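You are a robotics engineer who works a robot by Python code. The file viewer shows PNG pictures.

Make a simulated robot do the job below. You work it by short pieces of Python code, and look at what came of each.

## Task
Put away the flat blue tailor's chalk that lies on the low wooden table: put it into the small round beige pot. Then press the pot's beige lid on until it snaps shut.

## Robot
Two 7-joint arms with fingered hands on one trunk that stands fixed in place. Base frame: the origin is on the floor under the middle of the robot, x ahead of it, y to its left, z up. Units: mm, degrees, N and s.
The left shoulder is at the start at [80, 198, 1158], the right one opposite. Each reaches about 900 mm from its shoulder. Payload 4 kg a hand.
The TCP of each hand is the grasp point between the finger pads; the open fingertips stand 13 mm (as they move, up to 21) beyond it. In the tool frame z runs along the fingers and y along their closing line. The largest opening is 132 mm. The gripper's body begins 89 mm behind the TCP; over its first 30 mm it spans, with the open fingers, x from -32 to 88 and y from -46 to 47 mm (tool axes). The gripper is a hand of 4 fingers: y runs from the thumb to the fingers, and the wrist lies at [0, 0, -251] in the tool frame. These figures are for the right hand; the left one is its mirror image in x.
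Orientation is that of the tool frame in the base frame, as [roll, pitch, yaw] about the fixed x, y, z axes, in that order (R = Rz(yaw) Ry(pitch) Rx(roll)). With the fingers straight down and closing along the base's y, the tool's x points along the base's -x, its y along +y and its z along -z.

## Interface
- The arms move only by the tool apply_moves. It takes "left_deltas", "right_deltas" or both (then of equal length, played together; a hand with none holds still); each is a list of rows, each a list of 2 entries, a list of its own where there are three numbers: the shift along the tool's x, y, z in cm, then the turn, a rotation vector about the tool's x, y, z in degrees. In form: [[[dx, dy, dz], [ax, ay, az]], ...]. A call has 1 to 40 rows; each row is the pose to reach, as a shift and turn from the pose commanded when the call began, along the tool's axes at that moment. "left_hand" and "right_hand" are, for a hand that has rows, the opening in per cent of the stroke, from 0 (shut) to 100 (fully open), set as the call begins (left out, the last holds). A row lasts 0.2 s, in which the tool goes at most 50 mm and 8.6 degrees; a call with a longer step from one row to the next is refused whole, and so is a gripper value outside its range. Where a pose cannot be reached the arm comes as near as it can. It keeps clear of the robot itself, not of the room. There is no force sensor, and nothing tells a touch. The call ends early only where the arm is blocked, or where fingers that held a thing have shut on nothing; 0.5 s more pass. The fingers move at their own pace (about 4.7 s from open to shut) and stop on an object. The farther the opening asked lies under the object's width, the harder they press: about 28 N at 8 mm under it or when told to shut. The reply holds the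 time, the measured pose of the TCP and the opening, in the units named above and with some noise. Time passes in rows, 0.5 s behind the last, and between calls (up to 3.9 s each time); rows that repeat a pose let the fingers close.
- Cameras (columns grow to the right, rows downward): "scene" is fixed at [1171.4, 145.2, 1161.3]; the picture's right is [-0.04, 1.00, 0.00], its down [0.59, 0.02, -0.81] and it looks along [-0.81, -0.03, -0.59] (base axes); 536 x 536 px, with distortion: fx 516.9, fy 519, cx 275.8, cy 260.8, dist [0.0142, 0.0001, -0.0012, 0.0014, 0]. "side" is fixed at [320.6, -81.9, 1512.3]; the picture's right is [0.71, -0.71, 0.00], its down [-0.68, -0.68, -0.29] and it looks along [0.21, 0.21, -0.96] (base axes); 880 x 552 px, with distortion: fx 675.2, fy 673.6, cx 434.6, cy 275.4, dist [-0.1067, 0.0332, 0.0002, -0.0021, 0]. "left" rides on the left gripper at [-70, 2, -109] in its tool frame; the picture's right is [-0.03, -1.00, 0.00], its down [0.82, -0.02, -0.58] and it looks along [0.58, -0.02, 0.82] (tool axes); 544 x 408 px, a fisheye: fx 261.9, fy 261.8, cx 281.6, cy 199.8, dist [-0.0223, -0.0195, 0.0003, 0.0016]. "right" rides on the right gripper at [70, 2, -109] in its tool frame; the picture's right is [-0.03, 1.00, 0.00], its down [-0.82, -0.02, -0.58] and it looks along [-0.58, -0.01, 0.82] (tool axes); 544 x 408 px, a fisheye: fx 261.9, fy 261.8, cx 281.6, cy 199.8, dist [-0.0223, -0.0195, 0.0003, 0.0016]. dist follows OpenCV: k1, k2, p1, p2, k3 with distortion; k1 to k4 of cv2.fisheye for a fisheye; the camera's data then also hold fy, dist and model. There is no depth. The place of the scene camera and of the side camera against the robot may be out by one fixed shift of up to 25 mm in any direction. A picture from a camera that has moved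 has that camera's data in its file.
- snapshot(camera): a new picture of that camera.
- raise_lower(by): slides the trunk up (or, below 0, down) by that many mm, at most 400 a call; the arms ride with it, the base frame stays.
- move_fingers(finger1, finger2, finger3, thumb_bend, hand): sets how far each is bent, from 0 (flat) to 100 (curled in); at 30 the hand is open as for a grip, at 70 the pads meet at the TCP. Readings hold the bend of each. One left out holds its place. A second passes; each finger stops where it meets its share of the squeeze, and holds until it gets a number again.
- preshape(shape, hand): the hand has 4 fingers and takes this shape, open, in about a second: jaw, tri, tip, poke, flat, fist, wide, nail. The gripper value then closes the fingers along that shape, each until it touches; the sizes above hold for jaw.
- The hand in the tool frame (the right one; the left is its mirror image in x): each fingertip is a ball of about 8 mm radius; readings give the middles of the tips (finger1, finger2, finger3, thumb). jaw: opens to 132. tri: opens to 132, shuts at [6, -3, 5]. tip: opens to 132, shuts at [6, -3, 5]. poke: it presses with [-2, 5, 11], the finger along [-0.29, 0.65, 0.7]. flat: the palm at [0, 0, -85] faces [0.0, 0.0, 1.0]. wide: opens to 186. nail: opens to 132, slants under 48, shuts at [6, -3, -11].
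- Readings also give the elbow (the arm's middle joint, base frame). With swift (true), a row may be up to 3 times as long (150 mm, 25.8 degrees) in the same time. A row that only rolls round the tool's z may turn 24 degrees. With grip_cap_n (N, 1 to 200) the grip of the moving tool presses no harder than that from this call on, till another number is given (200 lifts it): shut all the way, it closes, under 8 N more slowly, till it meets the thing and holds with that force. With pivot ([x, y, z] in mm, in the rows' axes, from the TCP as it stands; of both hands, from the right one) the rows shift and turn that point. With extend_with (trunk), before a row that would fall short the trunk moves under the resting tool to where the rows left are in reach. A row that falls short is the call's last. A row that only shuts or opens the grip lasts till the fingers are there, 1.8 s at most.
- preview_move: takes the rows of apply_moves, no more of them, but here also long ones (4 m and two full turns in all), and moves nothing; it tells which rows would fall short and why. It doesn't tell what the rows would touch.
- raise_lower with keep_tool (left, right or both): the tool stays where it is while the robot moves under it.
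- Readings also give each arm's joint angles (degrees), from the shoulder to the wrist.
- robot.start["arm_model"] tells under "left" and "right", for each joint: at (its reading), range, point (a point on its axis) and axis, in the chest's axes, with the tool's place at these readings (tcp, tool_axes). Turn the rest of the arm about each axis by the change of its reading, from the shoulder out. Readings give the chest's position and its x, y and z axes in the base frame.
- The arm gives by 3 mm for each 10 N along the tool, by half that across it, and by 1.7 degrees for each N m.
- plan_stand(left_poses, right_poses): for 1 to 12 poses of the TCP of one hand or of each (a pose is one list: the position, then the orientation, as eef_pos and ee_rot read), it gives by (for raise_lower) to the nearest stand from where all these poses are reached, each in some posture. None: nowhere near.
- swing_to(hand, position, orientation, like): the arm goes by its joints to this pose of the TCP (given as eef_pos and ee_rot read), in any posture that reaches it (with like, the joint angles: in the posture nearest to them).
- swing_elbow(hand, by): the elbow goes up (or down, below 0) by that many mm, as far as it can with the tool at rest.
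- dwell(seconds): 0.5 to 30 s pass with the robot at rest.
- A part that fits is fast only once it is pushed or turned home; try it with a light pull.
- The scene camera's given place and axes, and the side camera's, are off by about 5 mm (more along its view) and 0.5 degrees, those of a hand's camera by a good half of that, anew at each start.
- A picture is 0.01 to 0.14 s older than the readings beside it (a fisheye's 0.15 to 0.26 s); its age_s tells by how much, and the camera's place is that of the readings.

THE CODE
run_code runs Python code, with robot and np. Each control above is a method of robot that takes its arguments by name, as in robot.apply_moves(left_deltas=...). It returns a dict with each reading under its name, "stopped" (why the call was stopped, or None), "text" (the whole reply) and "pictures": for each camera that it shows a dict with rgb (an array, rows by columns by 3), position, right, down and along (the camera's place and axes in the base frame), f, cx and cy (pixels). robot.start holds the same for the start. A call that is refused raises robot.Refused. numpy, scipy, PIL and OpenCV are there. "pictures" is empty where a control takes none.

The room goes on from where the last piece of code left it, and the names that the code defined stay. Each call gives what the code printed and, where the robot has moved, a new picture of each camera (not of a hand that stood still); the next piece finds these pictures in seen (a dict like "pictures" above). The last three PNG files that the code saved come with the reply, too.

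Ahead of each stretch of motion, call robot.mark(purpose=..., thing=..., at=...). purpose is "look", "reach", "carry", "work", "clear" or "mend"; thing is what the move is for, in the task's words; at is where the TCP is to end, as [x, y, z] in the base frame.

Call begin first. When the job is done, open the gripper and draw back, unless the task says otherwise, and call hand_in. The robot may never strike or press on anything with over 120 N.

Request:
begin()

```text
The code runs in /workdir/runs/start0.
clock: 0.0
left_eef_pos: [372.0, 467.6, 817.0]
left_ee_rot: [179.9, -0.2, 180.0]
left_opening: 131.7
left_shape: jaw
left_bend: [30.0, 30.0, 30.0, 30.0]
left_fingertips: [[-18.2, 74.2, 5.7], [18.7, 73.9, 5.1], [17.2, -74.5, 4.9], [-18.4, -73.6, 4.4]]
left_joint angles: [42.9, -19.6, 83.2, 54.5, 105.8, 163.9, 152.9]
left_elbow: [157.1, 271.3, 958.1]
right_eef_pos: [414.2, -197.1, 816.2]
right_ee_rot: [180.0, 0.0, 180.0]
right_opening: 132.0
right_shape: jaw
right_bend: [30.0, 30.0, 30.0, 30.0]
right_fingertips: [[18.1, 74.2, 5.3], [-17.5, 74.3, 5.0], [-17.9, -74.7, 5.2], [18.0, -73.6, 4.9]]
right_joint angles: [-0.1, -40.1, 92.6, 65.6, 105.8, 163.9, 15.9]
right_elbow: [128.7, -195.2, 954.8]
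trunk travel left (down, up): [-567.0, 273.0]
chest position: [1.9, 0.4, 1157.9]
chest axes: [[1.0, 0.0002, -0.0014], [-0.0002, 1.0, -0.0006], [0.0014, 0.0006, 1.0]]
at 0 s; pictures: scene, right, left, side
```

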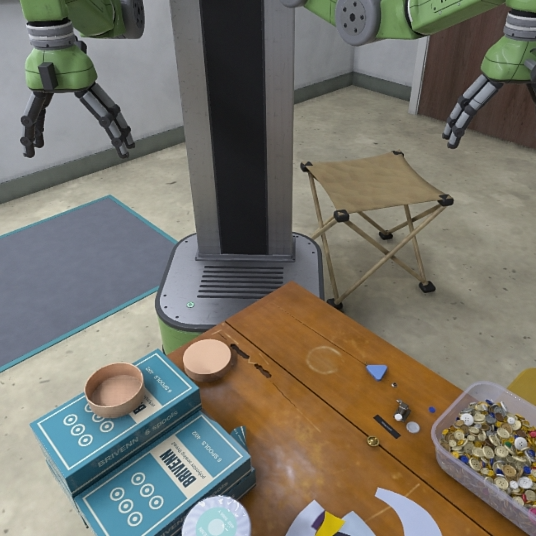

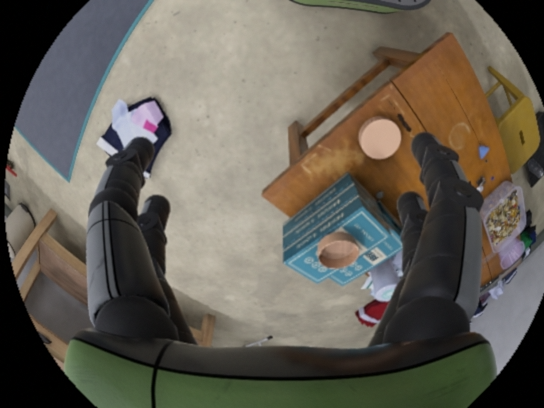

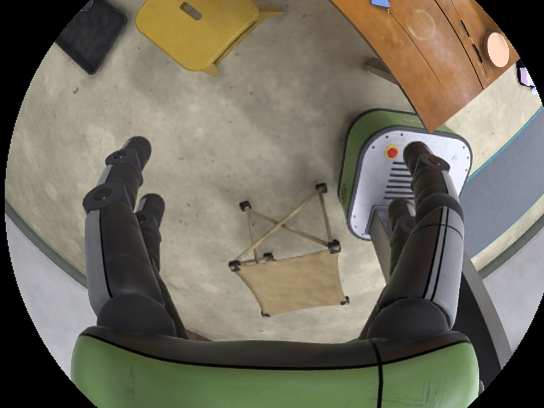

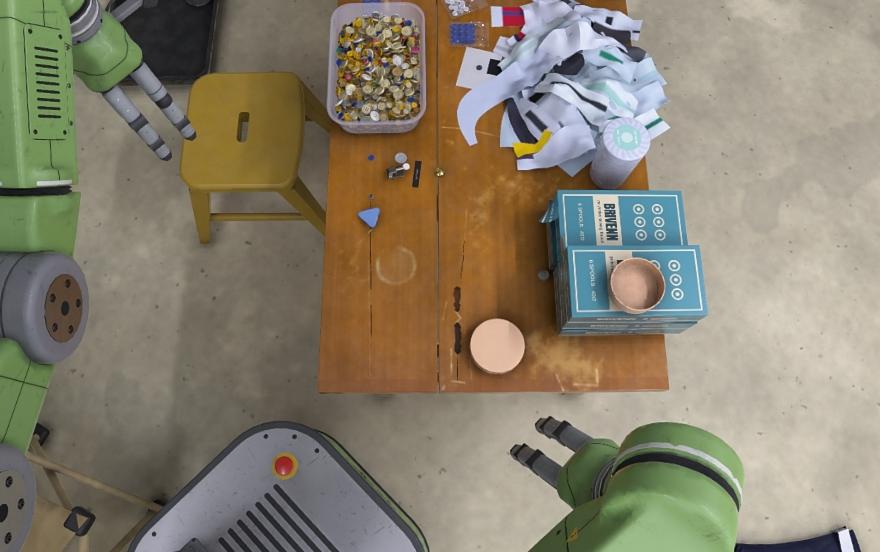

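```python
import cv2, json
from PIL import Image
S=robot.start
print(S.keys())
for k,p in S['pictures'].items():
    print(k,{a:(b if a!='rgb' else b.shape) for a,b in p.items()})
print(S['arm_model'])
def crop(p,x0,y0,x1,y1,s,name):
    im=Image.fromarray(p['rgb'][y0:y1,x0:x1]).resize(((x1-x0)*s,(y1-y0)*s),Image.BICUBIC); im.save(name); return im
P0=S['pictures']
crop(P0['scene'],20,300,280,536,4,'a.png')
crop(P0['side'],440,220,720,400,4,'b.png')
crop(P0['side'],330,130,470,270,7,'c.png')
```

```text
dict_keys(['stopped', 'text', 'clock', 'left_eef_pos', 'left_ee_rot', 'left_opening', 'left_shape', 'left_bend', 'left_fingertips', 'left_joint angles', 'left_elbow', 'right_eef_pos', 'right_ee_rot', 'right_opening', 'right_shape', 'right_bend', 'right_fingertips', 'right_joint angles', 'right_elbow', 'trunk travel left (down, up)', 'chest position', 'chest axes', 'pictures', 'arm_model'])
scene {'position': array([1171.4,  145.2, 1161.3]), 'right': array([-0.0374,  0.9993,  0.    ]), 'down': array([ 0.5894,  0.0221, -0.8075]), 'along': array([-0.807 , -0.0302, -0.5898]), 'f': 516.9, 'cx': 275.8, 'cy': 260.8, 'fy': 519.0, 'dist': array([ 0.0142,  0.0001, -0.0012,  0.0014,  0.    ]), 'model': 'radial', 'age_s': 0.083, 'rgb': (536, 536, 3)}
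right {'position': array([ 344.6, -195. ,  922.7]), 'right': array([0.0255, 0.9997, 0.001 ]), 'down': array([ 0.816 , -0.0214,  0.5776]), 'along': array([ 0.5774, -0.0139, -0.8163]), 'f': 261.9, 'cx': 281.6, 'cy': 199.8, 'fy': 261.8, 'dist': array([-0.0223, -0.0195,  0.0003,  0.0016]), 'model': 'fisheye', 'age_s': 0.206, 'rgb': (408, 544, 3)}
left {'position': array([440.1, 469.8, 923.9]), 'right': array([ 2.420e-02, -9.997e-01, -2.000e-04]), 'down': array([-0.815 , -0.0199,  0.5791]), 'along': array([-0.5789, -0.0139, -0.8153]), 'f': 261.9, 'cx': 281.6, 'cy': 199.8, 'fy': 261.8, 'dist': array([-0.0223, -0.0195,  0.0003,  0.0016]), 'model': 'fisheye', 'age_s': 0.236, 'rgb': (408, 544, 3)}
side {'position': array([ 320.6,  -81.9, 1512.3]), 'right': array([ 0.7071, -0.7072,  0.    ]), 'down': array([-0.6763, -0.6762, -0.2922]), 'along': array([ 0.2066,  0.2066, -0.9564]), 'f': 675.2, 'cx': 434.6, 'cy': 275.4, 'fy': 673.6, 'dist': array([-0.1067,  0.0332,  0.0002, -0.0021,  0.    ]), 'model': 'radial', 'age_s': 0.095, 'rgb': (552, 880, 3)}
{'left': {'at': [42.92, -19.64, 83.21, 54.49, 105.83, 163.87, 152.9], 'range': [[-107.0, 107.0], [-66.0, 124.0], [-26.0, 95.0], [2.0, 147.0], [-164.0, 164.0], [-164.0, 164.0], [-172.0, 172.0]], 'point': [[78.3, 196.8, 100.4], [78.4, 196.8, 0.4], [37.3, 158.5, -157.9], [159.2, 271.8, -200.1], [234.7, 342.0, -185.8], [368.7, 466.6, -88.0], [368.8, 466.7, -158.0]], 'axis': [[-0.0014, -0.0006, 1.0], [0.6809, -0.7323, 0.0005], [0.6809, -0.7323, 0.0005], [0.6809, -0.7323, 0.0005], [-0.6456, -0.6006, -0.4717], [-0.7718, -0.3947, 0.4985], [-0.0018, -0.0007, 1.0]], 'slides': [False, False, False, False, False, False, False], 'tcp': [369.1, 466.8, -339.3], 'tool_axes': [[-1.0, 0.0001, -0.0018], [0.0001, 1.0, 0.0006], [0.0018, 0.0007, -1.0]]}, 'right':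 {'at': [-0.07, -40.1, 92.6, 65.59, 105.83, 163.87, 15.89], 'range': [[-107.0, 107.0], [-66.0, 124.0], [-26.0, 95.0], [2.0, 147.0], [-164.0, 164.0], [-164.0, 164.0], [-172.0, 172.0]], 'point': [[78.3, -198.3, 100.2], [78.4, -198.2, 0.1], [-29.6, -198.3, -128.5], [125.7, -198.1, -201.9], [228.8, -198.0, -187.6], [411.7, -197.8, -89.7], [411.8, -197.7, -159.7]], 'axis': [[0.0014, 0.0006, -1.0], [0.0012, -1.0, -0.0006], [0.0012, -1.0, -0.0006], [0.0012, -1.0, -0.0006], [0.8816, 0.0007, 0.472], [0.8339, 0.2375, -0.4982], [0.0021, 0.0009, -1.0]], 'slides': [False, False, False, False, False, False, False], 'tcp': [412.2, -197.6, -341.0], 'tool_axes': [[-1.0, 0.0001, -0.0021], [0.0001, 1.0, 0.0009], [0.0021, 0.0009, -1.0]]}}
at 0 s; pictures: a.png, b.png, c.png
```

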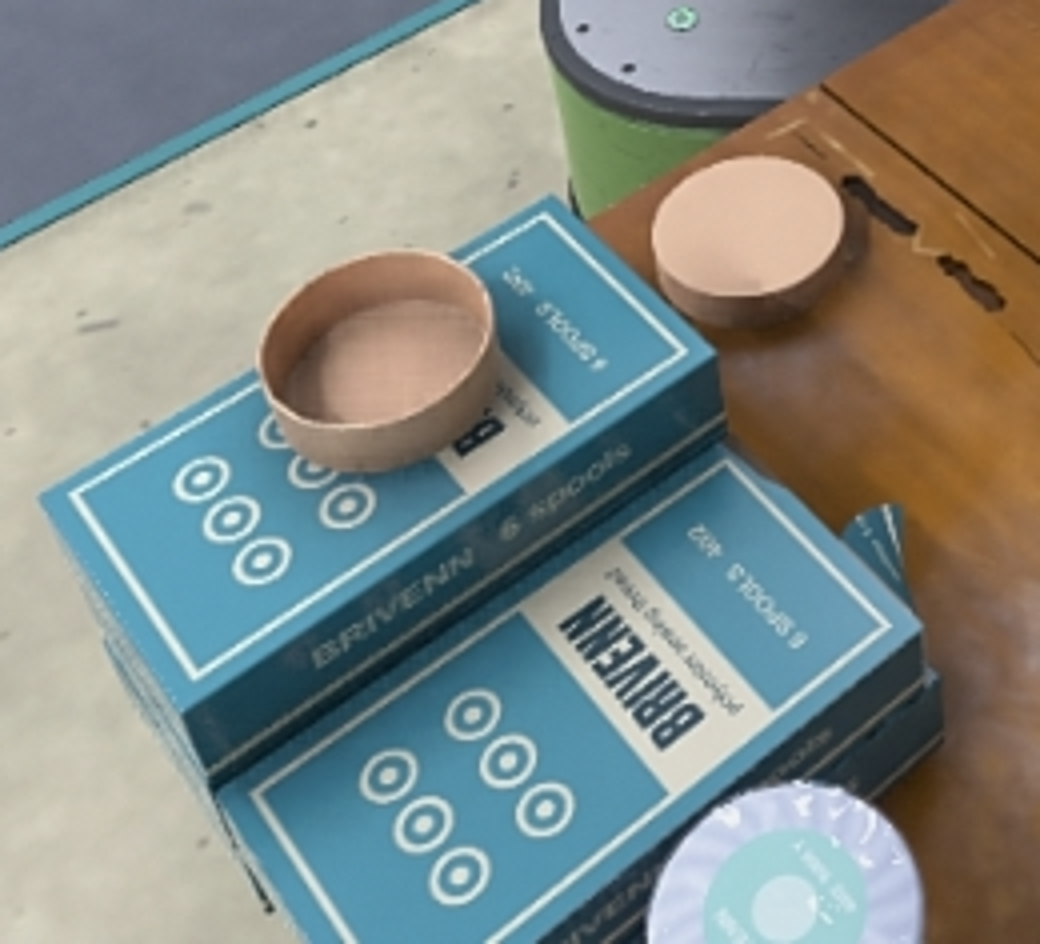

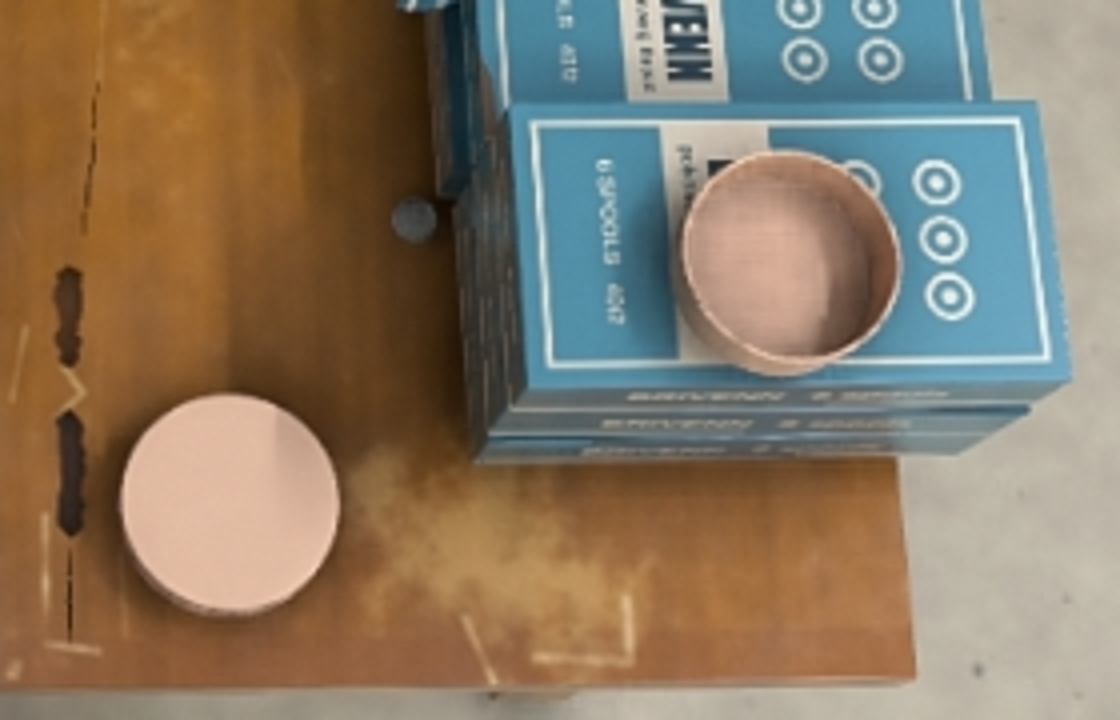

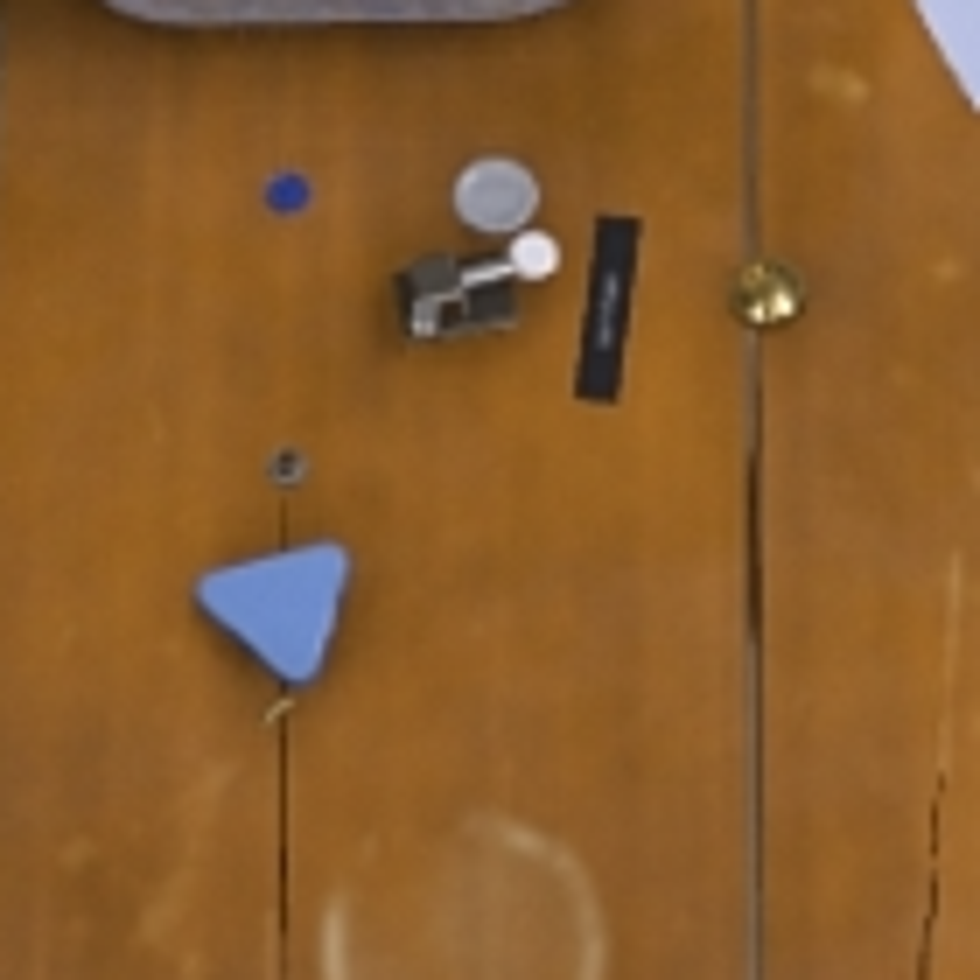

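```python
from scipy.spatial.transform import Rotation as Rot
from scipy.optimize import least_squares
np.set_printoptions(precision=2,suppress=True,linewidth=160)
def Kof(p): return np.array([[p['f'],0,p['cx']],[0,p.get('fy',p['f']),p['cy']],[0,0,1.]])
def Rof(p):
    R=np.array([p['right'],p['down'],p['along']],float).T
    u,_,v=np.linalg.svd(R); return u@v
def ray(p,uv):
    uv=np.array(uv,float).reshape(-1,1,2)
    if p['model']=='fisheye': n=cv2.fisheye.undistortPoints(uv,Kof(p),np.array(p['dist'],float).reshape(4,1))
    else: n=cv2.undistortPointsIter(uv,Kof(p),np.array(p['dist'],float),None,None,(3,50,1e-9))
    n=n.reshape(-1,2); d=np.c_[n,np.ones(len(n))]@Rof(p).T
    return d/np.linalg.norm(d,axis=1)[:,None]
def proj(p,X):
    X=np.array(X,float).reshape(-1,3); c=(X-p['position'])@Rof(p)
    if p['model']=='fisheye':
        r=np.hypot(c[:,0],c[:,1]); th=np.arctan2(r,c[:,2]); k=p['dist']
        td=th*(1+k[0]*th**2+k[1]*th**4+k[2]*th**6+k[3]*th**8)
        return np.c_[p['f']*td*c[:,0]/r+p['cx'],p['fy']*td*c[:,1]/r+p['cy']]
    return cv2.projectPoints(c,np.zeros(3),np.zeros(3),Kof(p),np.array(p['dist'],float))[0].reshape(-1,2)
def onz(p,uv,z):
    d=ray(p,uv); t=(z-p['position'][2])/d[:,2]; return p['position']+d*t[:,None]
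def tri(obs):
    A=np.zeros((3,3));b=np.zeros(3);L=[]
    for p,uv in obs:
        d=ray(p,uv)[0];M=np.eye(3)-np.outer(d,d);A+=M;b+=M@p['position'];L.append((M,p['position']))
    X=np.linalg.solve(A,b); return X,[round(float(np.linalg.norm(M@(X-o))),1) for M,o in L]
sc,sd,rc,lc=[P0[k] for k in('scene','side','right','left')]
print('chalk',tri([(sc,(376.5,371)),(sd,(370,216.5))]), tri([(sc,(376.5,371)),(sd,(370,216.5)),(rc,(484,151.5))]))
print('lid',tri([(sc,(206.6,356)),(sd,(497.3,345.2))]), tri([(rc,(380,138.5)),(lc,(499,49))]))
print('pot',tri([(sc,(113.7,384.3)),(sd,(637.5,283.7))]), tri([(sc,(113.7,384.3)),(sd,(637.5,283.7)),(rc,(339,252))]))
print('corner',tri([(sc,(291.5,281)),(sd,(318.5,391))]), tri([(rc,(451,32)),(lc,(431,132))]))
crop(rc,250,20,530,300,4,'a.png')
crop(lc,330,0,544,180,5,'b.png')
crop(sc,330,330,470,470,7,'c.png')
```

```text
chalk (array([543.14, 296.26, 466.09]), [3.1, 3.1]) (array([541.1 , 296.89, 462.51]), [3.5, 3.9, 2.4])
lid (array([531.5 ,  -5.33, 479.83]), [2.9, 2.9]) (array([530.21,  -6.12, 464.23]), [3.3, 3.3])
pot (array([708.8 , -95.87, 608.58]), [1.9, 1.9]) (array([704.58, -97.28, 598.85]), [3.3, 8.4, 7.5])
corner (array([286.34, 143.14, 459.9 ]), [3.3, 3.3]) (array([283.99, 144.08, 447.29]), [4.6, 4.6])
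at 0 s; pictures: a.png, b.png, c.png
```

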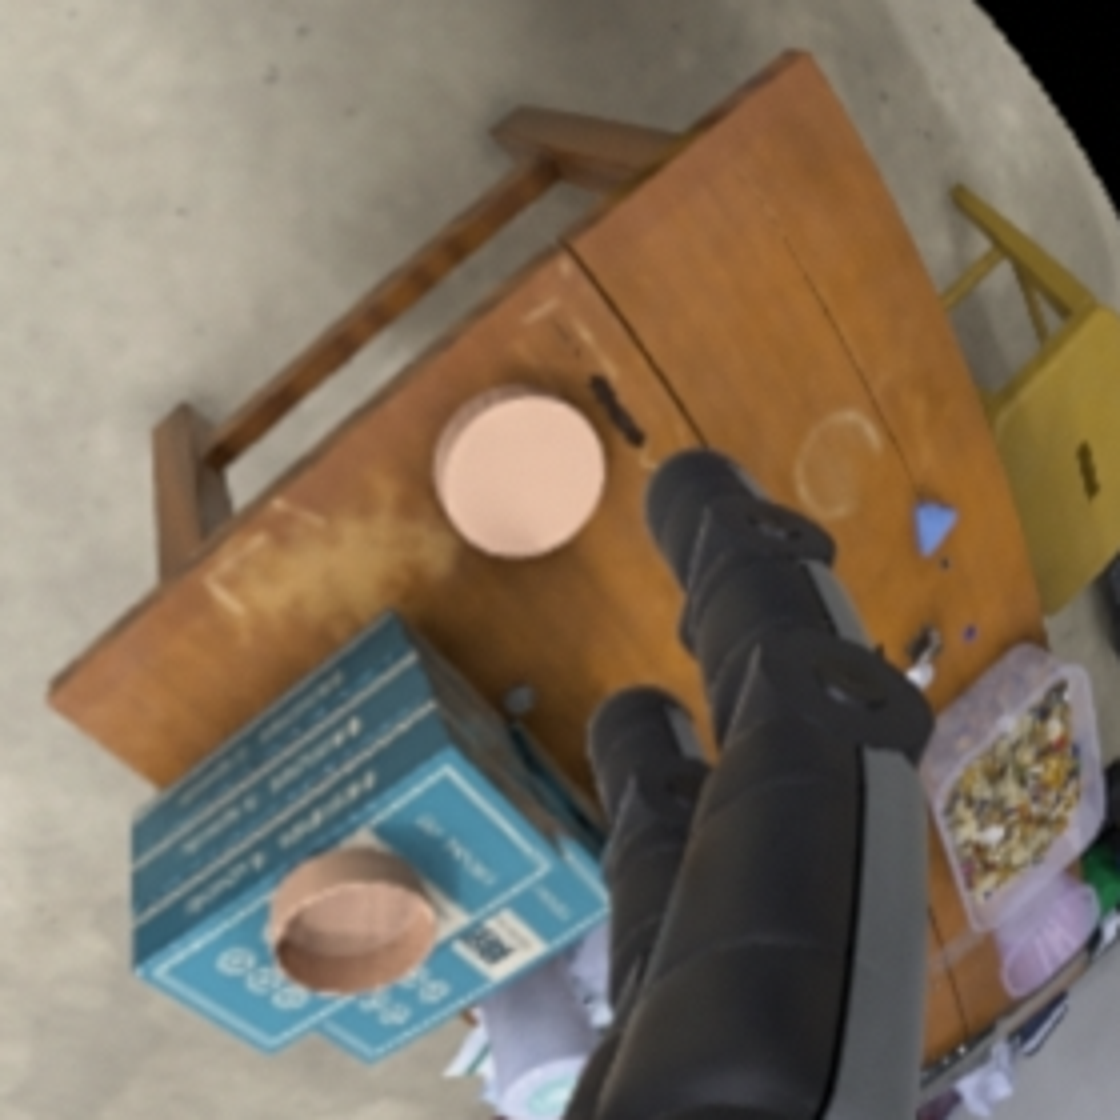

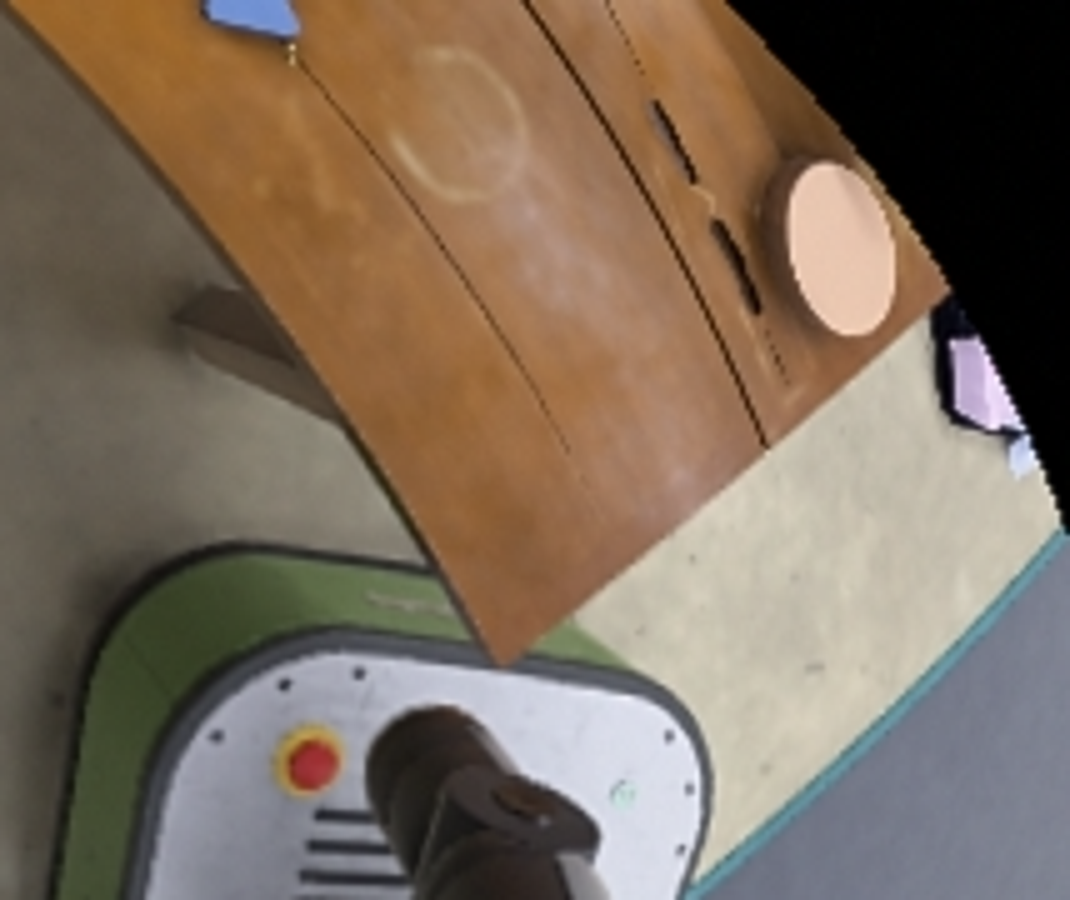

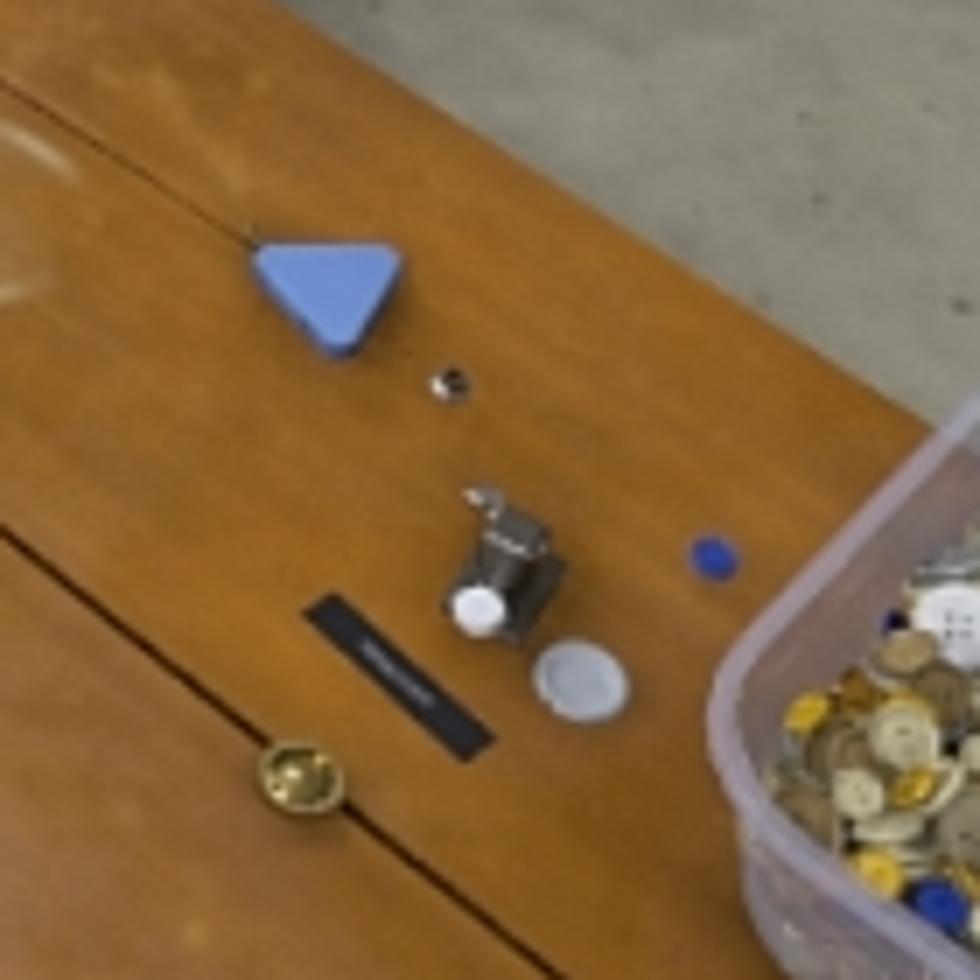

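```python
from PIL import ImageDraw
def Rt(rot): return Rot.from_euler('xyz',rot,degrees=True).as_matrix()
def tips(r,h): return np.array(r[h+'_eef_pos'])+np.array(r[h+'_fingertips'])@Rt(r[h+'_ee_rot']).T
def over(p,box,s,name,pts=None,curves=None,uvs=None):
    x0,y0,x1,y1=box
    im=Image.fromarray(p['rgb'][y0:y1,x0:x1]).resize(((x1-x0)*s,(y1-y0)*s),Image.BICUBIC); d=ImageDraw.Draw(im)
    f=lambda uv:(np.array(uv)-[x0,y0]+.5)*s
    if pts is not None:
        for u,v in f(proj(p,pts)): d.ellipse([u-3,v-3,u+3,v+3],outline='red')
    if uvs is not None:
        for u,v in f(uvs): d.ellipse([u-1,v-1,u+1,v+1],fill='lime')
    for c in curves or []:
        for u,v in f(proj(p,c)): d.ellipse([u-1,v-1,u+1,v+1],fill='red')
    if name: im.save(name)
    return im
T=np.r_[tips(S,'left'),tips(S,'right')]
print(T); print(proj(sc,T)); print(proj(sd,T))
ims=[over(sc,(10,80,150,180),6,None,T),over(sc,(396,70,536,170),6,None,T),over(sd,(490,400,630,500),6,None,T),over(sd,(90,80,230,180),6,None,T)]
W=Image.new('RGB',(1680,1200))
for i,m in enumerate(ims): W.paste(m,(i%2*840,i//2*600))
W.save('a.png')
```

```text
[[ 390.18  541.81  811.37]
 [ 353.28  541.51  812.09]
 [ 354.78  393.11  812.03]
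 [ 390.38  394.01  812.41]
 [ 396.1  -122.9   810.9 ]
 [ 431.7  -122.8   811.2 ]
 [ 432.1  -271.8   811.  ]
 [ 396.2  -270.7   811.3 ]]
[[544.39 153.53]
 [535.79 143.57]
 [444.27 142.98]
 [449.89 151.88]
 [128.72 149.44]
 [122.71 158.77]
 [ 28.76 157.23]
 [ 38.68 147.58]]
[[118.78  63.49]
 [ 94.95  81.82]
 [167.56 156.15]
 [190.52 136.09]
 [515.76 454.16]
 [539.52 428.82]
 [648.2  533.75]
 [623.93 560.25]]
at 0 s; pictures: a.png
```

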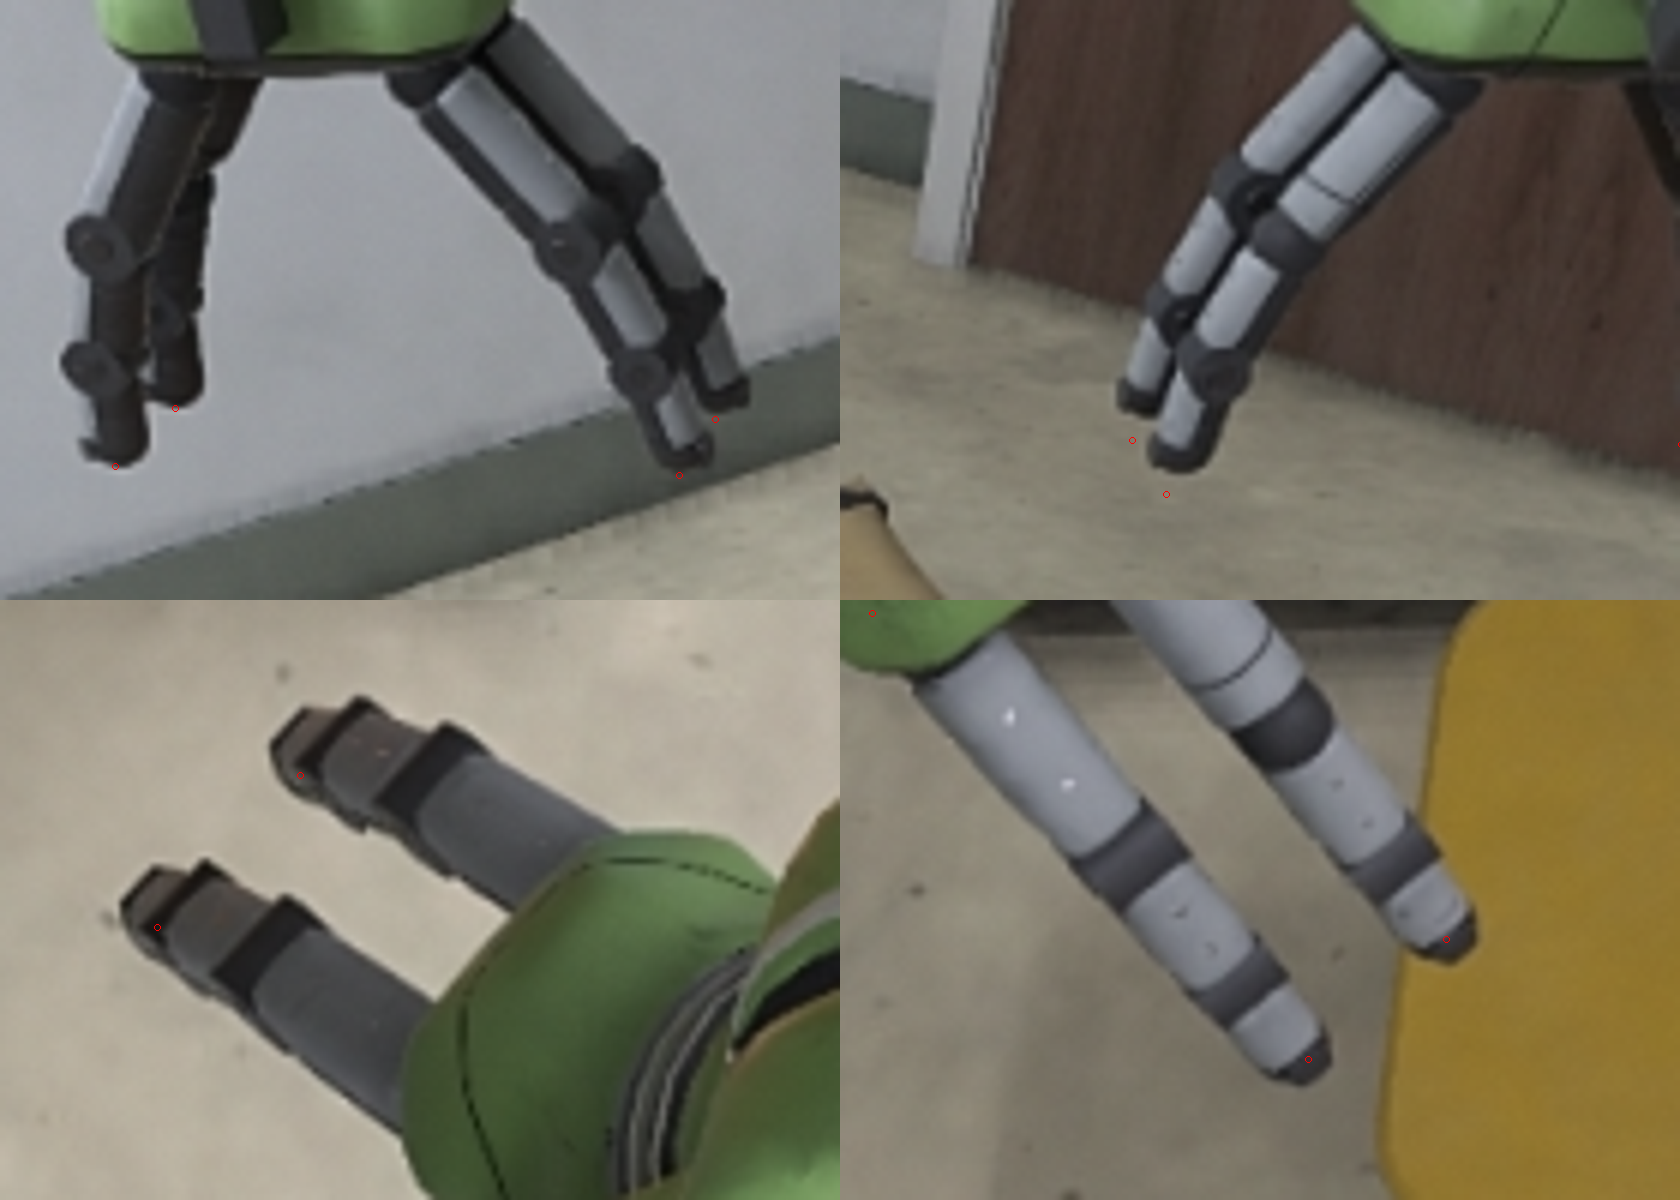

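```python
PICS={'sc':('scene',sc),'sd':('side',sd),'r0':('right',rc),'l0':('left',lc)}
OBS={ 
't_corner':{'sc':(291.5,281),'sd':(318.5,391),'r0':(449.6,32.6),'l0':(430.8,132.6)},
't_crack':{'sc':(225.1,321.1),'sd':(438,391.5),'r0':(390.9,79.9),'l0':(483,89.2)},
't_b1':{'sc':(239.1,350.9),'sd':(457.1,338.4),'r0':(403.6,122.1),'l0':(477,53)},
't_b2':{'sc':(262.6,370.4),'sd':(456.6,298.4),'l0':(464.6,27.8)},
'blue':{'sc':(431.6,409.1),'sd':(370.7,157),'r0':(492.1,177.9)},
'eye':{'sc':(394,384.4),'sd':(370.6,196.1),'r0':(485.9,160.6)},
'lid':{'sc':(206.6,356.1),'sd':(497.1,344.9),'r0':(380.4,138.1),'l0':(498,49.2)},
'gold':{'sc':(372.7,440.7),'sd':(439.3,171.4)},
't_label':{'sc':(386.5,426.2),'sd':(416.4,173.8)},
'bx1':{'sc':(157.9,348.6),'sd':(571.9,316.6),'r0':(361.9,205.1)},
'bx2':{'sc':(29.4,423.9),'sd':(707.4,314.4),'r0':(283.9,262.6)},
'bx3':{'sc':(198.9,387.6),'sd':(567.1,245.9)},
'bx4':{'sc':(66.1,476.9),'sd':(698.6,244.9),'r0':(317.1,283.1)},
't_c2':{'sd':(668.9,389.6),'r0':(262.1,193.9)},
'grey':{'sd':(543.1,274.6),'r0':(379.6,194.4)},
}
KNOWN=[('sc',T[6],(29.5,152.5),.7),('sc',T[7],(39,142.5),.7),('sc',T[5],(123.7,153.2),.7),('sc',T[4],(129.5,143.7),.7),('sc',T[2],(445.8,134.8),.7),('sc',T[3],(452.2,143.7),.7),
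('sd',T[2],(165.7,154.5),1),('sd',T[3],(189.8,134.2),1),('sd',T[4],(515.7,451.5),1.5),('sd',T[5],(540.3,426.2),1.5)]
CAMS=['scene','side','right','left']
def adj(p,e):
    q=dict(p);R=Rof(p);q['position']=p['position']+R@e[:3];R2=R@Rot.from_rotvec(e[3:6],degrees=True).as_matrix()
    q['right'],q['down'],q['along']=R2.T;return q
def bundle(verbose=True):
    global ERR,PT,PE,ZT
    names=list(OBS);pk=[k for k in PICS if PICS[k][0] in('left','right')]
    X0=np.array([tri([(PICS[k][1],uv) for k,uv in OBS[n].items()])[0] for n in names])
    def unpack(x):
        E={c:x[6*i:6*i+6] for i,c in enumerate(CAMS)};sh=x[24:27];zt=x[27]
        pe={k:x[28+6*i:34+6*i] for i,k in enumerate(pk)};X=x[28+6*len(pk):].reshape(-1,3);return E,sh,zt,pe,X
    def f(x,det=False):
        E,sh,zt,pe,X=unpack(x);r=[];D={}
        Q={k:adj(p,E[c]+pe.get(k,0)) for k,(c,p) in PICS.items()}
        for k in Q:
            ii=[i for i,n in enumerate(names) if k in OBS[n]]
            if ii:
                e=proj(Q[k],X[ii])-np.array([OBS[names[i]][k] for i in ii]);r+=list(e.ravel()/.5);D[k]={names[i]:np.round(v,1).tolist() for i,v in zip(ii,e)}
        for j,(k,Xk,uv,s) in enumerate(KNOWN): e=proj(Q[k],Xk)[0]-uv;r+=list(e/s);D.setdefault('known',[]).append(np.round(e,1).tolist())
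        for c,p in(('scene',sc),('side',sd)): r+=list((Rof(p)@E[c][:3]-sh)/4.5)+list(E[c][3:]/.4)
        for c in('left','right'): r+=list(E[c][:3]/2.2)+list(E[c][3:]/.25)
        for k in pk: r+=list(pe[k][:3]/.5)+list(pe[k][3:]/.1)
        r+=list(sh/12)
        r+=[(X[i,2]-zt)/.3 for i,n in enumerate(names) if n.startswith('t_')]
        return D if det else np.array(r)
    x0=np.r_[np.zeros(27),450,np.zeros(6*len(pk)),X0.ravel()]
    s=least_squares(f,x0,loss='soft_l1',f_scale=2);ERR,sh,ZT,PE,X=unpack(s.x);PT=dict(zip(names,X))
    sg=np.sqrt(np.diag(np.linalg.inv(s.jac.T@s.jac)))
    print('cost',s.cost,'ZT',ZT,'+-',sg[27],'shift',sh);print(ERR)
    if verbose:
        for n in names: print(n,PT[n])
        for k,v in f(s.x,True).items(): print(k,v)
bundle()
def C(k): c,p=PICS[k];return adj(p,ERR[c]+PE.get(k,0))
```

```text
cost 22.07848044550292 ZT 445.3125369194444 +- 1.5476857039165237 shift [ 2.91 -2.41 -6.44]
{'scene': array([-2.02,  9.31,  2.52, -0.07, -0.09,  0.4 ]), 'side': array([ 4.24,  1.8 ,  4.5 , -0.13, -0.33,  0.35]), 'right': array([-0.44,  3.62, -0.76, -0.04, -0.21, -0.22]), 'left': array([-0.68,  1.4 , -0.45, -0.08,  0.02,  0.17])}
t_corner [283.31 142.06 445.27]
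t_crack [414.66   9.34 445.17]
t_b1 [496.83  46.95 445.37]
t_b2 [543.25  93.18 445.41]
blue [621.11 376.51 449.51]
eye [570.22 323.08 448.99]
lid [529.62  -7.76 464.61]
gold [684.43 272.41 449.61]
t_label [654.43 298.54 445.36]
bx1 [614.22 -63.41 569.42]
bx2 [ 756.53 -203.79  570.41]
bx3 [689.66  12.54 570.81]
bx4 [ 830.81 -127.7   571.07]
t_c2 [ 672.3  -250.58  445.29]
grey [670.97  19.44 452.65]
sc {'t_corner': [-0.2, -0.2], 't_crack': [-0.7, -0.4], 't_b1': [0.2, 0.2], 't_b2': [0.0, 0.2], 'blue': [0.1, -0.1], 'eye': [0.2, -0.2], 'lid': [0.3, 0.2], 'gold': [-0.1, 0.0], 't_label': [-0.0, 0.3], 'bx1': [-0.2, 0.1], 'bx2': [0.5, -0.1], 'bx3': [-0.1, 0.0], 'bx4': [-0.2, -0.0]}
sd {'t_corner': [0.4, 0.1], 't_crack': [-0.3, -0.1], 't_b1': [-0.0, -0.1], 't_b2': [0.0, 0.4], 'blue': [0.2, -0.1], 'eye': [0.3, -0.2], 'lid': [-0.1, 0.4], 'gold': [-0.1, -0.1], 't_label': [-0.2, 0.2], 'bx1': [-0.3, 0.0], 'bx2': [0.4, -0.2], 'bx3': [-0.1, -0.1], 'bx4': [0.0, 0.0], 't_c2': [-0.6, -0.0], 'grey': [0.3, -0.0]}
r0 {'t_corner': [0.7, -0.1], 't_crack': [0.4, 1.2], 't_b1': [-0.3, -0.5], 'blue': [-0.0, -0.4], 'eye': [-0.3, -0.5], 'lid': [0.0, 0.3], 'bx1': [-0.0, 0.2], 'bx2': [-0.6, -0.1], 'bx4': [0.4, -0.2], 't_c2': [-0.6, 0.7], 'grey': [0.3, -0.3]}
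l0 {'t_corner': [-0.2, -0.0], 't_crack': [0.2, 0.5], 't_b1': [0.2, -0.2], 't_b2': [-0.4, -0.1], 'lid': [0.3, -0.0]}
known [[-0.1, -0.4], [0.3, 0.1], [-0.1, -0.2], [0.0, 0.1], [0.3, 0.2], [-0.4, 0.0], [0.2, -0.2], [-0.9, -0.2], [1.3, 0.0], [0.5, -0.3]]
at 0 s; pictures: none, as the robot has not moved
```

```python
def circ(c,r,n=72):
    a=np.linspace(0,2*np.pi,n,endpoint=False);return np.c_[c[0]+r*np.cos(a),c[1]+r*np.sin(a),np.full(n,c[2])]
def uvc(pts,x0,y0,s): return np.array(pts,float)/s+[x0,y0]-.5
def fitcirc(obs,c0,r0):
    def f(x): return np.concatenate([np.linalg.norm(onz(p,uv,x[2])[:,:2]-x[:2],axis=1)-x[3] for p,uv in obs])
    s=least_squares(f,[*c0,r0],loss='soft_l1',f_scale=.7);return s.x,np.sqrt(np.mean(s.fun**2))
print('pot rim',fitcirc([(C('sc'),uvc([(257,360),(400,249),(496,320),(340,428),(440,398),(300,285),(465,267),(280,408)],20,300,4)),(C('sd'),uvc([(681,252),(790,149),(902,260),(790,364)],440,220,4))],[705,-97,595],38))
print('lid top',fitcirc([(C('sc'),uvc([(652,236),(760,156),(845,215),(735,297)],20,300,4)),(C('sd'),uvc([(121,501),(230,394),(340,503),(232,609)],440,220,4))],[530,-7,465],40))
ch_sc=uvc([(255,250),(402,252),(338,348)],330,330,7); ch_sd=uvc([(302,683),(196,592),(346,548)],330,130,7)
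for a,b in zip(ch_sc,ch_sd): print(tri([(C('sc'),a),(C('sd'),b)]))
def bluecont(p,box,s=8,th=None):
    x0,y0,x1,y1=box;im=cv2.resize(p['rgb'][y0:y1,x0:x1].astype(np.float32),None,fx=s,fy=s,interpolation=cv2.INTER_CUBIC)
    b=im[...,2];m0=(im[...,2]-im[...,0])>40;top=np.percentile(b[m0],70)
    m=((b>(th or .68)*top)&(im[...,2]>im[...,0])).astype(np.uint8)
    c=max(cv2.findContours(m,cv2.RETR_EXTERNAL,cv2.CHAIN_APPROX_NONE)[0],key=cv2.contourArea)[:,0]
    return (c+.5)/s+[x0,y0]-.5
im=Image.new('RGB',(900,900),'white');d=ImageDraw.Draw(im)
for k,box,col in(('sc',(360,358,392,386),'red'),('sd',(352,202,386,232),'blue')):
    X=onz(C(k),bluecont(C(k),box),452)[:,:2];M=cv2.moments(X.astype(np.float32));c=np.array([M['m10'],M['m01']])/M['m00'];print(k,c,M['m00'])
    print([(a,round(float(((X-c)@[np.cos(np.radians(a)),np.sin(np.radians(a))]).max()),1)) for a in range(0,360,10)])
    for x,y in X: d.point((450-(y-295)*12,450-(x-540)*12),col)
im.save('a.png')
```

```text
pot rim (array([707.8 , -99.55, 598.01,  39.53]), np.float64(0.4866976111703188))
lid top (array([530.09,  -7.56, 467.27,  42.88]), np.float64(0.20896664920829375))
(array([532.09, 278.13, 453.33]), [0.1, 0.1])
(array([530.64, 314.89, 451.82]), [0.8, 0.8])
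(array([563.64, 295.54, 453.27]), [0.4, 0.4])
sc [541.95 295.8 ] 781.7614080514759
[(0, 20.2), (10, 19.9), (20, 19.1), (30, 17.9), (40, 16.4), (50, 14.6), (60, 12.6), (70, 14.4), (80, 16.3), (90, 18.1), (100, 19.5), (110, 20.3), (120, 20.6), (130, 20.5), (140, 20.0), (150, 18.9), (160, 17.4), (170, 15.4), (180, 13.2), (190, 14.6), (200, 16.4), (210, 17.7), (220, 18.6), (230, 19.0), (240, 19.4), (250, 19.3), (260, 18.6), (270, 17.5), (280, 16.1), (290, 14.5), (300, 13.6), (310, 15.3), (320, 17.3), (330, 18.8), (340, 19.7), (350, 20.2)]
sd [542.76 296.72] 747.0119072450325
[(0, 19.6), (10, 19.5), (20, 18.8), (30, 17.7), (40, 16.1), (50, 14.4), (60, 12.6), (70, 14.5), (80, 16.4), (90, 18.0), (100, 19.2), (110, 19.9), (120, 20.2), (130, 20.0), (140, 19.2), (150, 18.2), (160, 16.6), (170, 14.7), (180, 12.7), (190, 14.1), (200, 15.9), (210, 17.5), (220, 18.8), (230, 19.6), (240, 19.9), (250, 19.7), (260, 19.1), (270, 18.0), (280, 16.5), (290, 14.8), (300, 13.2), (310, 14.4), (320, 16.1), (330, 17.6), (340, 18.7), (350, 19.4)]
at 0 s; pictures: a.png
```

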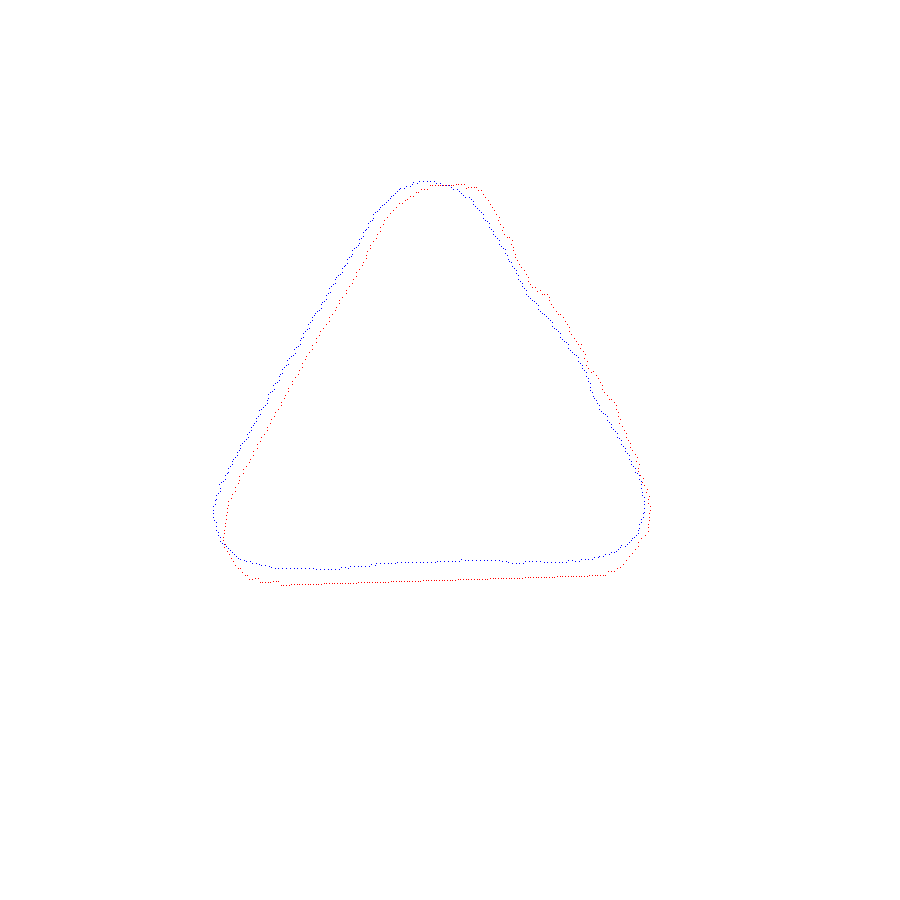

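```python
AM=S['arm_model']
def fk(h,q,cz=1157.9,all=False):
    m=AM[h];R=np.eye(3);t=np.zeros(3);pts=[]
    for i in range(7):
        p=np.array(m['point'][i]);a=np.array(m['axis'][i]);a=a/np.linalg.norm(a);pts.append(R@p+t)
        Ri=Rot.from_rotvec(a*np.radians(q[i]-m['at'][i])).as_matrix();t=R@(p-Ri@p)+t;R=R@Ri
    Cx=np.array(S['chest axes']).T;c=np.array([1.9,.4,cz])
    P=Cx@(R@np.array(m['tcp'])+t)+c;Rr=Cx@R@np.array(m['tool_axes']).T
    return (P,Rr,np.array(pts)@Cx.T+c) if all else (P,Rr)
def ik(h,P,R,cz,q0=None):
    m=AM[h];lo,hi=np.array(m['range']).T;q0=np.clip(np.array(m['at'] if q0 is None else q0),lo+.5,hi-.5)
    def f(q):
        p,r=fk(h,q,cz);return np.r_[p-P,300*Rot.from_matrix(r@R.T).as_rotvec(),.003*(q-q0)]
    s=least_squares(f,q0,bounds=(lo,hi));return s.x,round(float(np.linalg.norm(s.fun[:6])),1)
def Rdown(yaw=0,tilt=0,tdir=0):
    # yaw about base z from the start attitude; fingers lean by tilt toward base azimuth tdir
    R=Rot.from_euler('z',yaw,degrees=True).as_matrix()@np.diag([-1.,1,-1])
    ax=np.array([np.sin(np.radians(tdir)),-np.cos(np.radians(tdir)),0])
    return Rot.from_rotvec(ax*tilt,degrees=True).as_matrix()@R
def eul(R): return Rot.from_matrix(R).as_euler('xyz',degrees=True).tolist()
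print(Rdown(0,15,0)[:,2])
for cz in (1000,950,900,850,800,750):
    print(cz,'Lchalk',ik('left',[542,296,459],Rdown(30),cz))
    for t in (10,14,18): print('   Lpot',t,ik('left',[708,-100,592],Rdown(30,t,-25),cz))
    print('   Rlid',ik('right',[530,-8,462],Rdown(0),cz))
    print('   Rpot',ik('right',[708,-100,597],Rdown(0),cz),ik('right',[708,-100,640],Rdown(0),cz)[1])
print(robot.plan_stand(right_poses=[[530,-8,462,180,0,180],[708,-100,597,180,0,180],[708,-100,640,180,0,180]]))
for t in(0,10,12,14,16): print(t,robot.plan_stand(left_poses=[[542,296,459]+eul(Rdown(30)),[708,-100,592]+eul(Rdown(30,t,-25))])['text'])
```

```text
[ 0.26  0.   -0.97]
1000 Lchalk (array([ 26.7 ,  27.83, -12.1 ,  94.51, 109.07, 164.  , 172.  ]), 201.2)
   Lpot 10 (array([-10.04,  53.98, -12.1 ,  77.7 , 106.83, 164.  , 172.  ]), 404.7)
   Lpot 14 (array([ -8.9 ,  53.18, -12.09,  79.25, 109.59, 164.  , 172.  ]), 406.8)
   Lpot 18 (array([ -7.71,  52.4 , -12.1 ,  80.69, 112.45, 164.  , 172.  ]), 409.1)
   Rlid (array([-22.89,  11.63,  36.67,  41.42, 144.91, 109.09,  77.81]), 0.0)
   Rpot (array([ -8.86,  76.5 , -12.11,  18.87, 149.47,  99.4 ,  68.33]), 4.8) 0.0
950 Lchalk (array([ 25.8 ,  29.19, -12.1 ,  96.49, 107.95, 164.  , 172.  ]), 188.8)
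   Lpot 10 (array([-11.79,  57.4 , -12.1 ,  77.37, 103.65, 164.  , 172.  ]), 396.2)
   Lpot 14 (array([-10.73,  56.56, -12.09,  79.11, 106.36, 164.  , 172.  ]), 398.3)
   Lpot 18 (array([ -9.61,  55.74, -12.1 ,  80.72, 109.19, 164.  , 172.  ]), 400.7)
   Rlid (array([-22.89,   9.1 ,  42.79,  45.65, 138.77, 120.56,  71.66]), 0.0)
   Rpot (array([ -8.86,  70.9 ,  -0.2 ,  21.3 , 143.27, 112.33,  62.13]), 0.0) 0.0
900 Lchalk (array([ 24.75,  30.68, -12.07,  98.6 , 106.48, 164.  , 172.  ]), 183.7)
   Lpot 10 (array([-13.69,  60.95, -12.1 ,  77.1 ,  99.94, 164.  , 172.  ]), 389.6)
   Lpot 14 (array([-12.73,  60.05, -12.1 ,  79.08, 102.54, 164.  , 172.  ]), 391.7)
   Lpot 18 (array([-11.72,  59.18, -12.11,  80.92, 105.26, 164.  , 172.  ]), 394.0)
   Rlid (array([-22.89,   8.43,  47.55,  48.87, 131.34, 132.49,  64.23]), 0.0)
   Rpot (array([ -8.86,  68.91,   7.25,  23.15, 137.15, 123.32,  56.01]), 0.0) 0.0
850 Lchalk (array([ 24.51,   8.91,  39.22,  69.83, 106.13, 164.  , 172.  ]), 183.5)
   Lpot 10 (array([-15.75,  64.54, -12.1 ,  76.97,  95.67, 164.  , 172.  ]), 384.5)
   Lpot 14 (array([-14.94,  63.55, -12.1 ,  79.28,  98.04, 164.  , 172.  ]), 386.5)
   Lpot 18 (array([-14.08,  62.6 , -12.12,  81.45, 100.54, 164.  , 172.  ]), 388.8)
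   Rlid (array([-22.88,   9.26,  51.64,  50.77, 121.69, 145.68,  54.58]), 0.0)
   Rpot (array([ -8.85,  71.65,   9.38,  23.51, 131.72, 131.93,  50.58]), 0.0) 0.0
800 Lchalk (array([ 24.51,   2.27,  64.43,  51.27, 106.13, 164.  , 172.  ]), 183.5)
   Lpot 10 (array([-17.98,  68.11, -12.12,  77.13,  90.8 , 164.  , 172.  ]), 380.6)
   Lpot 14 (array([-17.39,  66.95, -12.08,  79.86,  92.81, 164.  , 172.  ]), 382.5)
   Lpot 18 (array([-16.75,  65.86, -12.1 ,  82.49,  94.91, 164.  , 172.  ]), 384.7)
   Rlid (array([-22.88,  10.71,  57.28,  49.28, 108.65, 160.83,  41.54]), 0.0)
   Rpot (array([ -8.85,  77.6 ,   7.91,  22.76, 126.96, 138.74,  45.82]), 0.0) 0.0
750 Lchalk (array([ 24.51,   1.44,  82.05,  34.47, 106.13, 164.  , 172.  ]), 183.5)
   Lpot 10 (array([-20.36,  71.56, -12.1 ,  77.56,  85.42, 164.  , 172.  ]), 377.5)
   Lpot 14 (array([-20.04,  70.23, -12.09,  80.83,  86.93, 164.  , 172.  ]), 379.2)
   Lpot 18 (array([-19.7 ,  68.95, -12.1 ,  84.  ,  88.49, 164.  , 172.  ]), 381.3)
   Rlid (array([-22.88,  10.64,  72.75,  34.69, 105.69, 164.  ,  38.58]), 0.0)
   Rpot (array([ -8.85,  87.96,   1.15,  20.94, 124.34, 142.26,  43.2 ]), 0.0) 3.0
{'stopped': None, 'text': 'by: None', 'by': None, 'pictures': {}}
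0 by: None
10 by: None
12 by: None
14 by: None
16 by: None
at 0 s; pictures: scene, side
```

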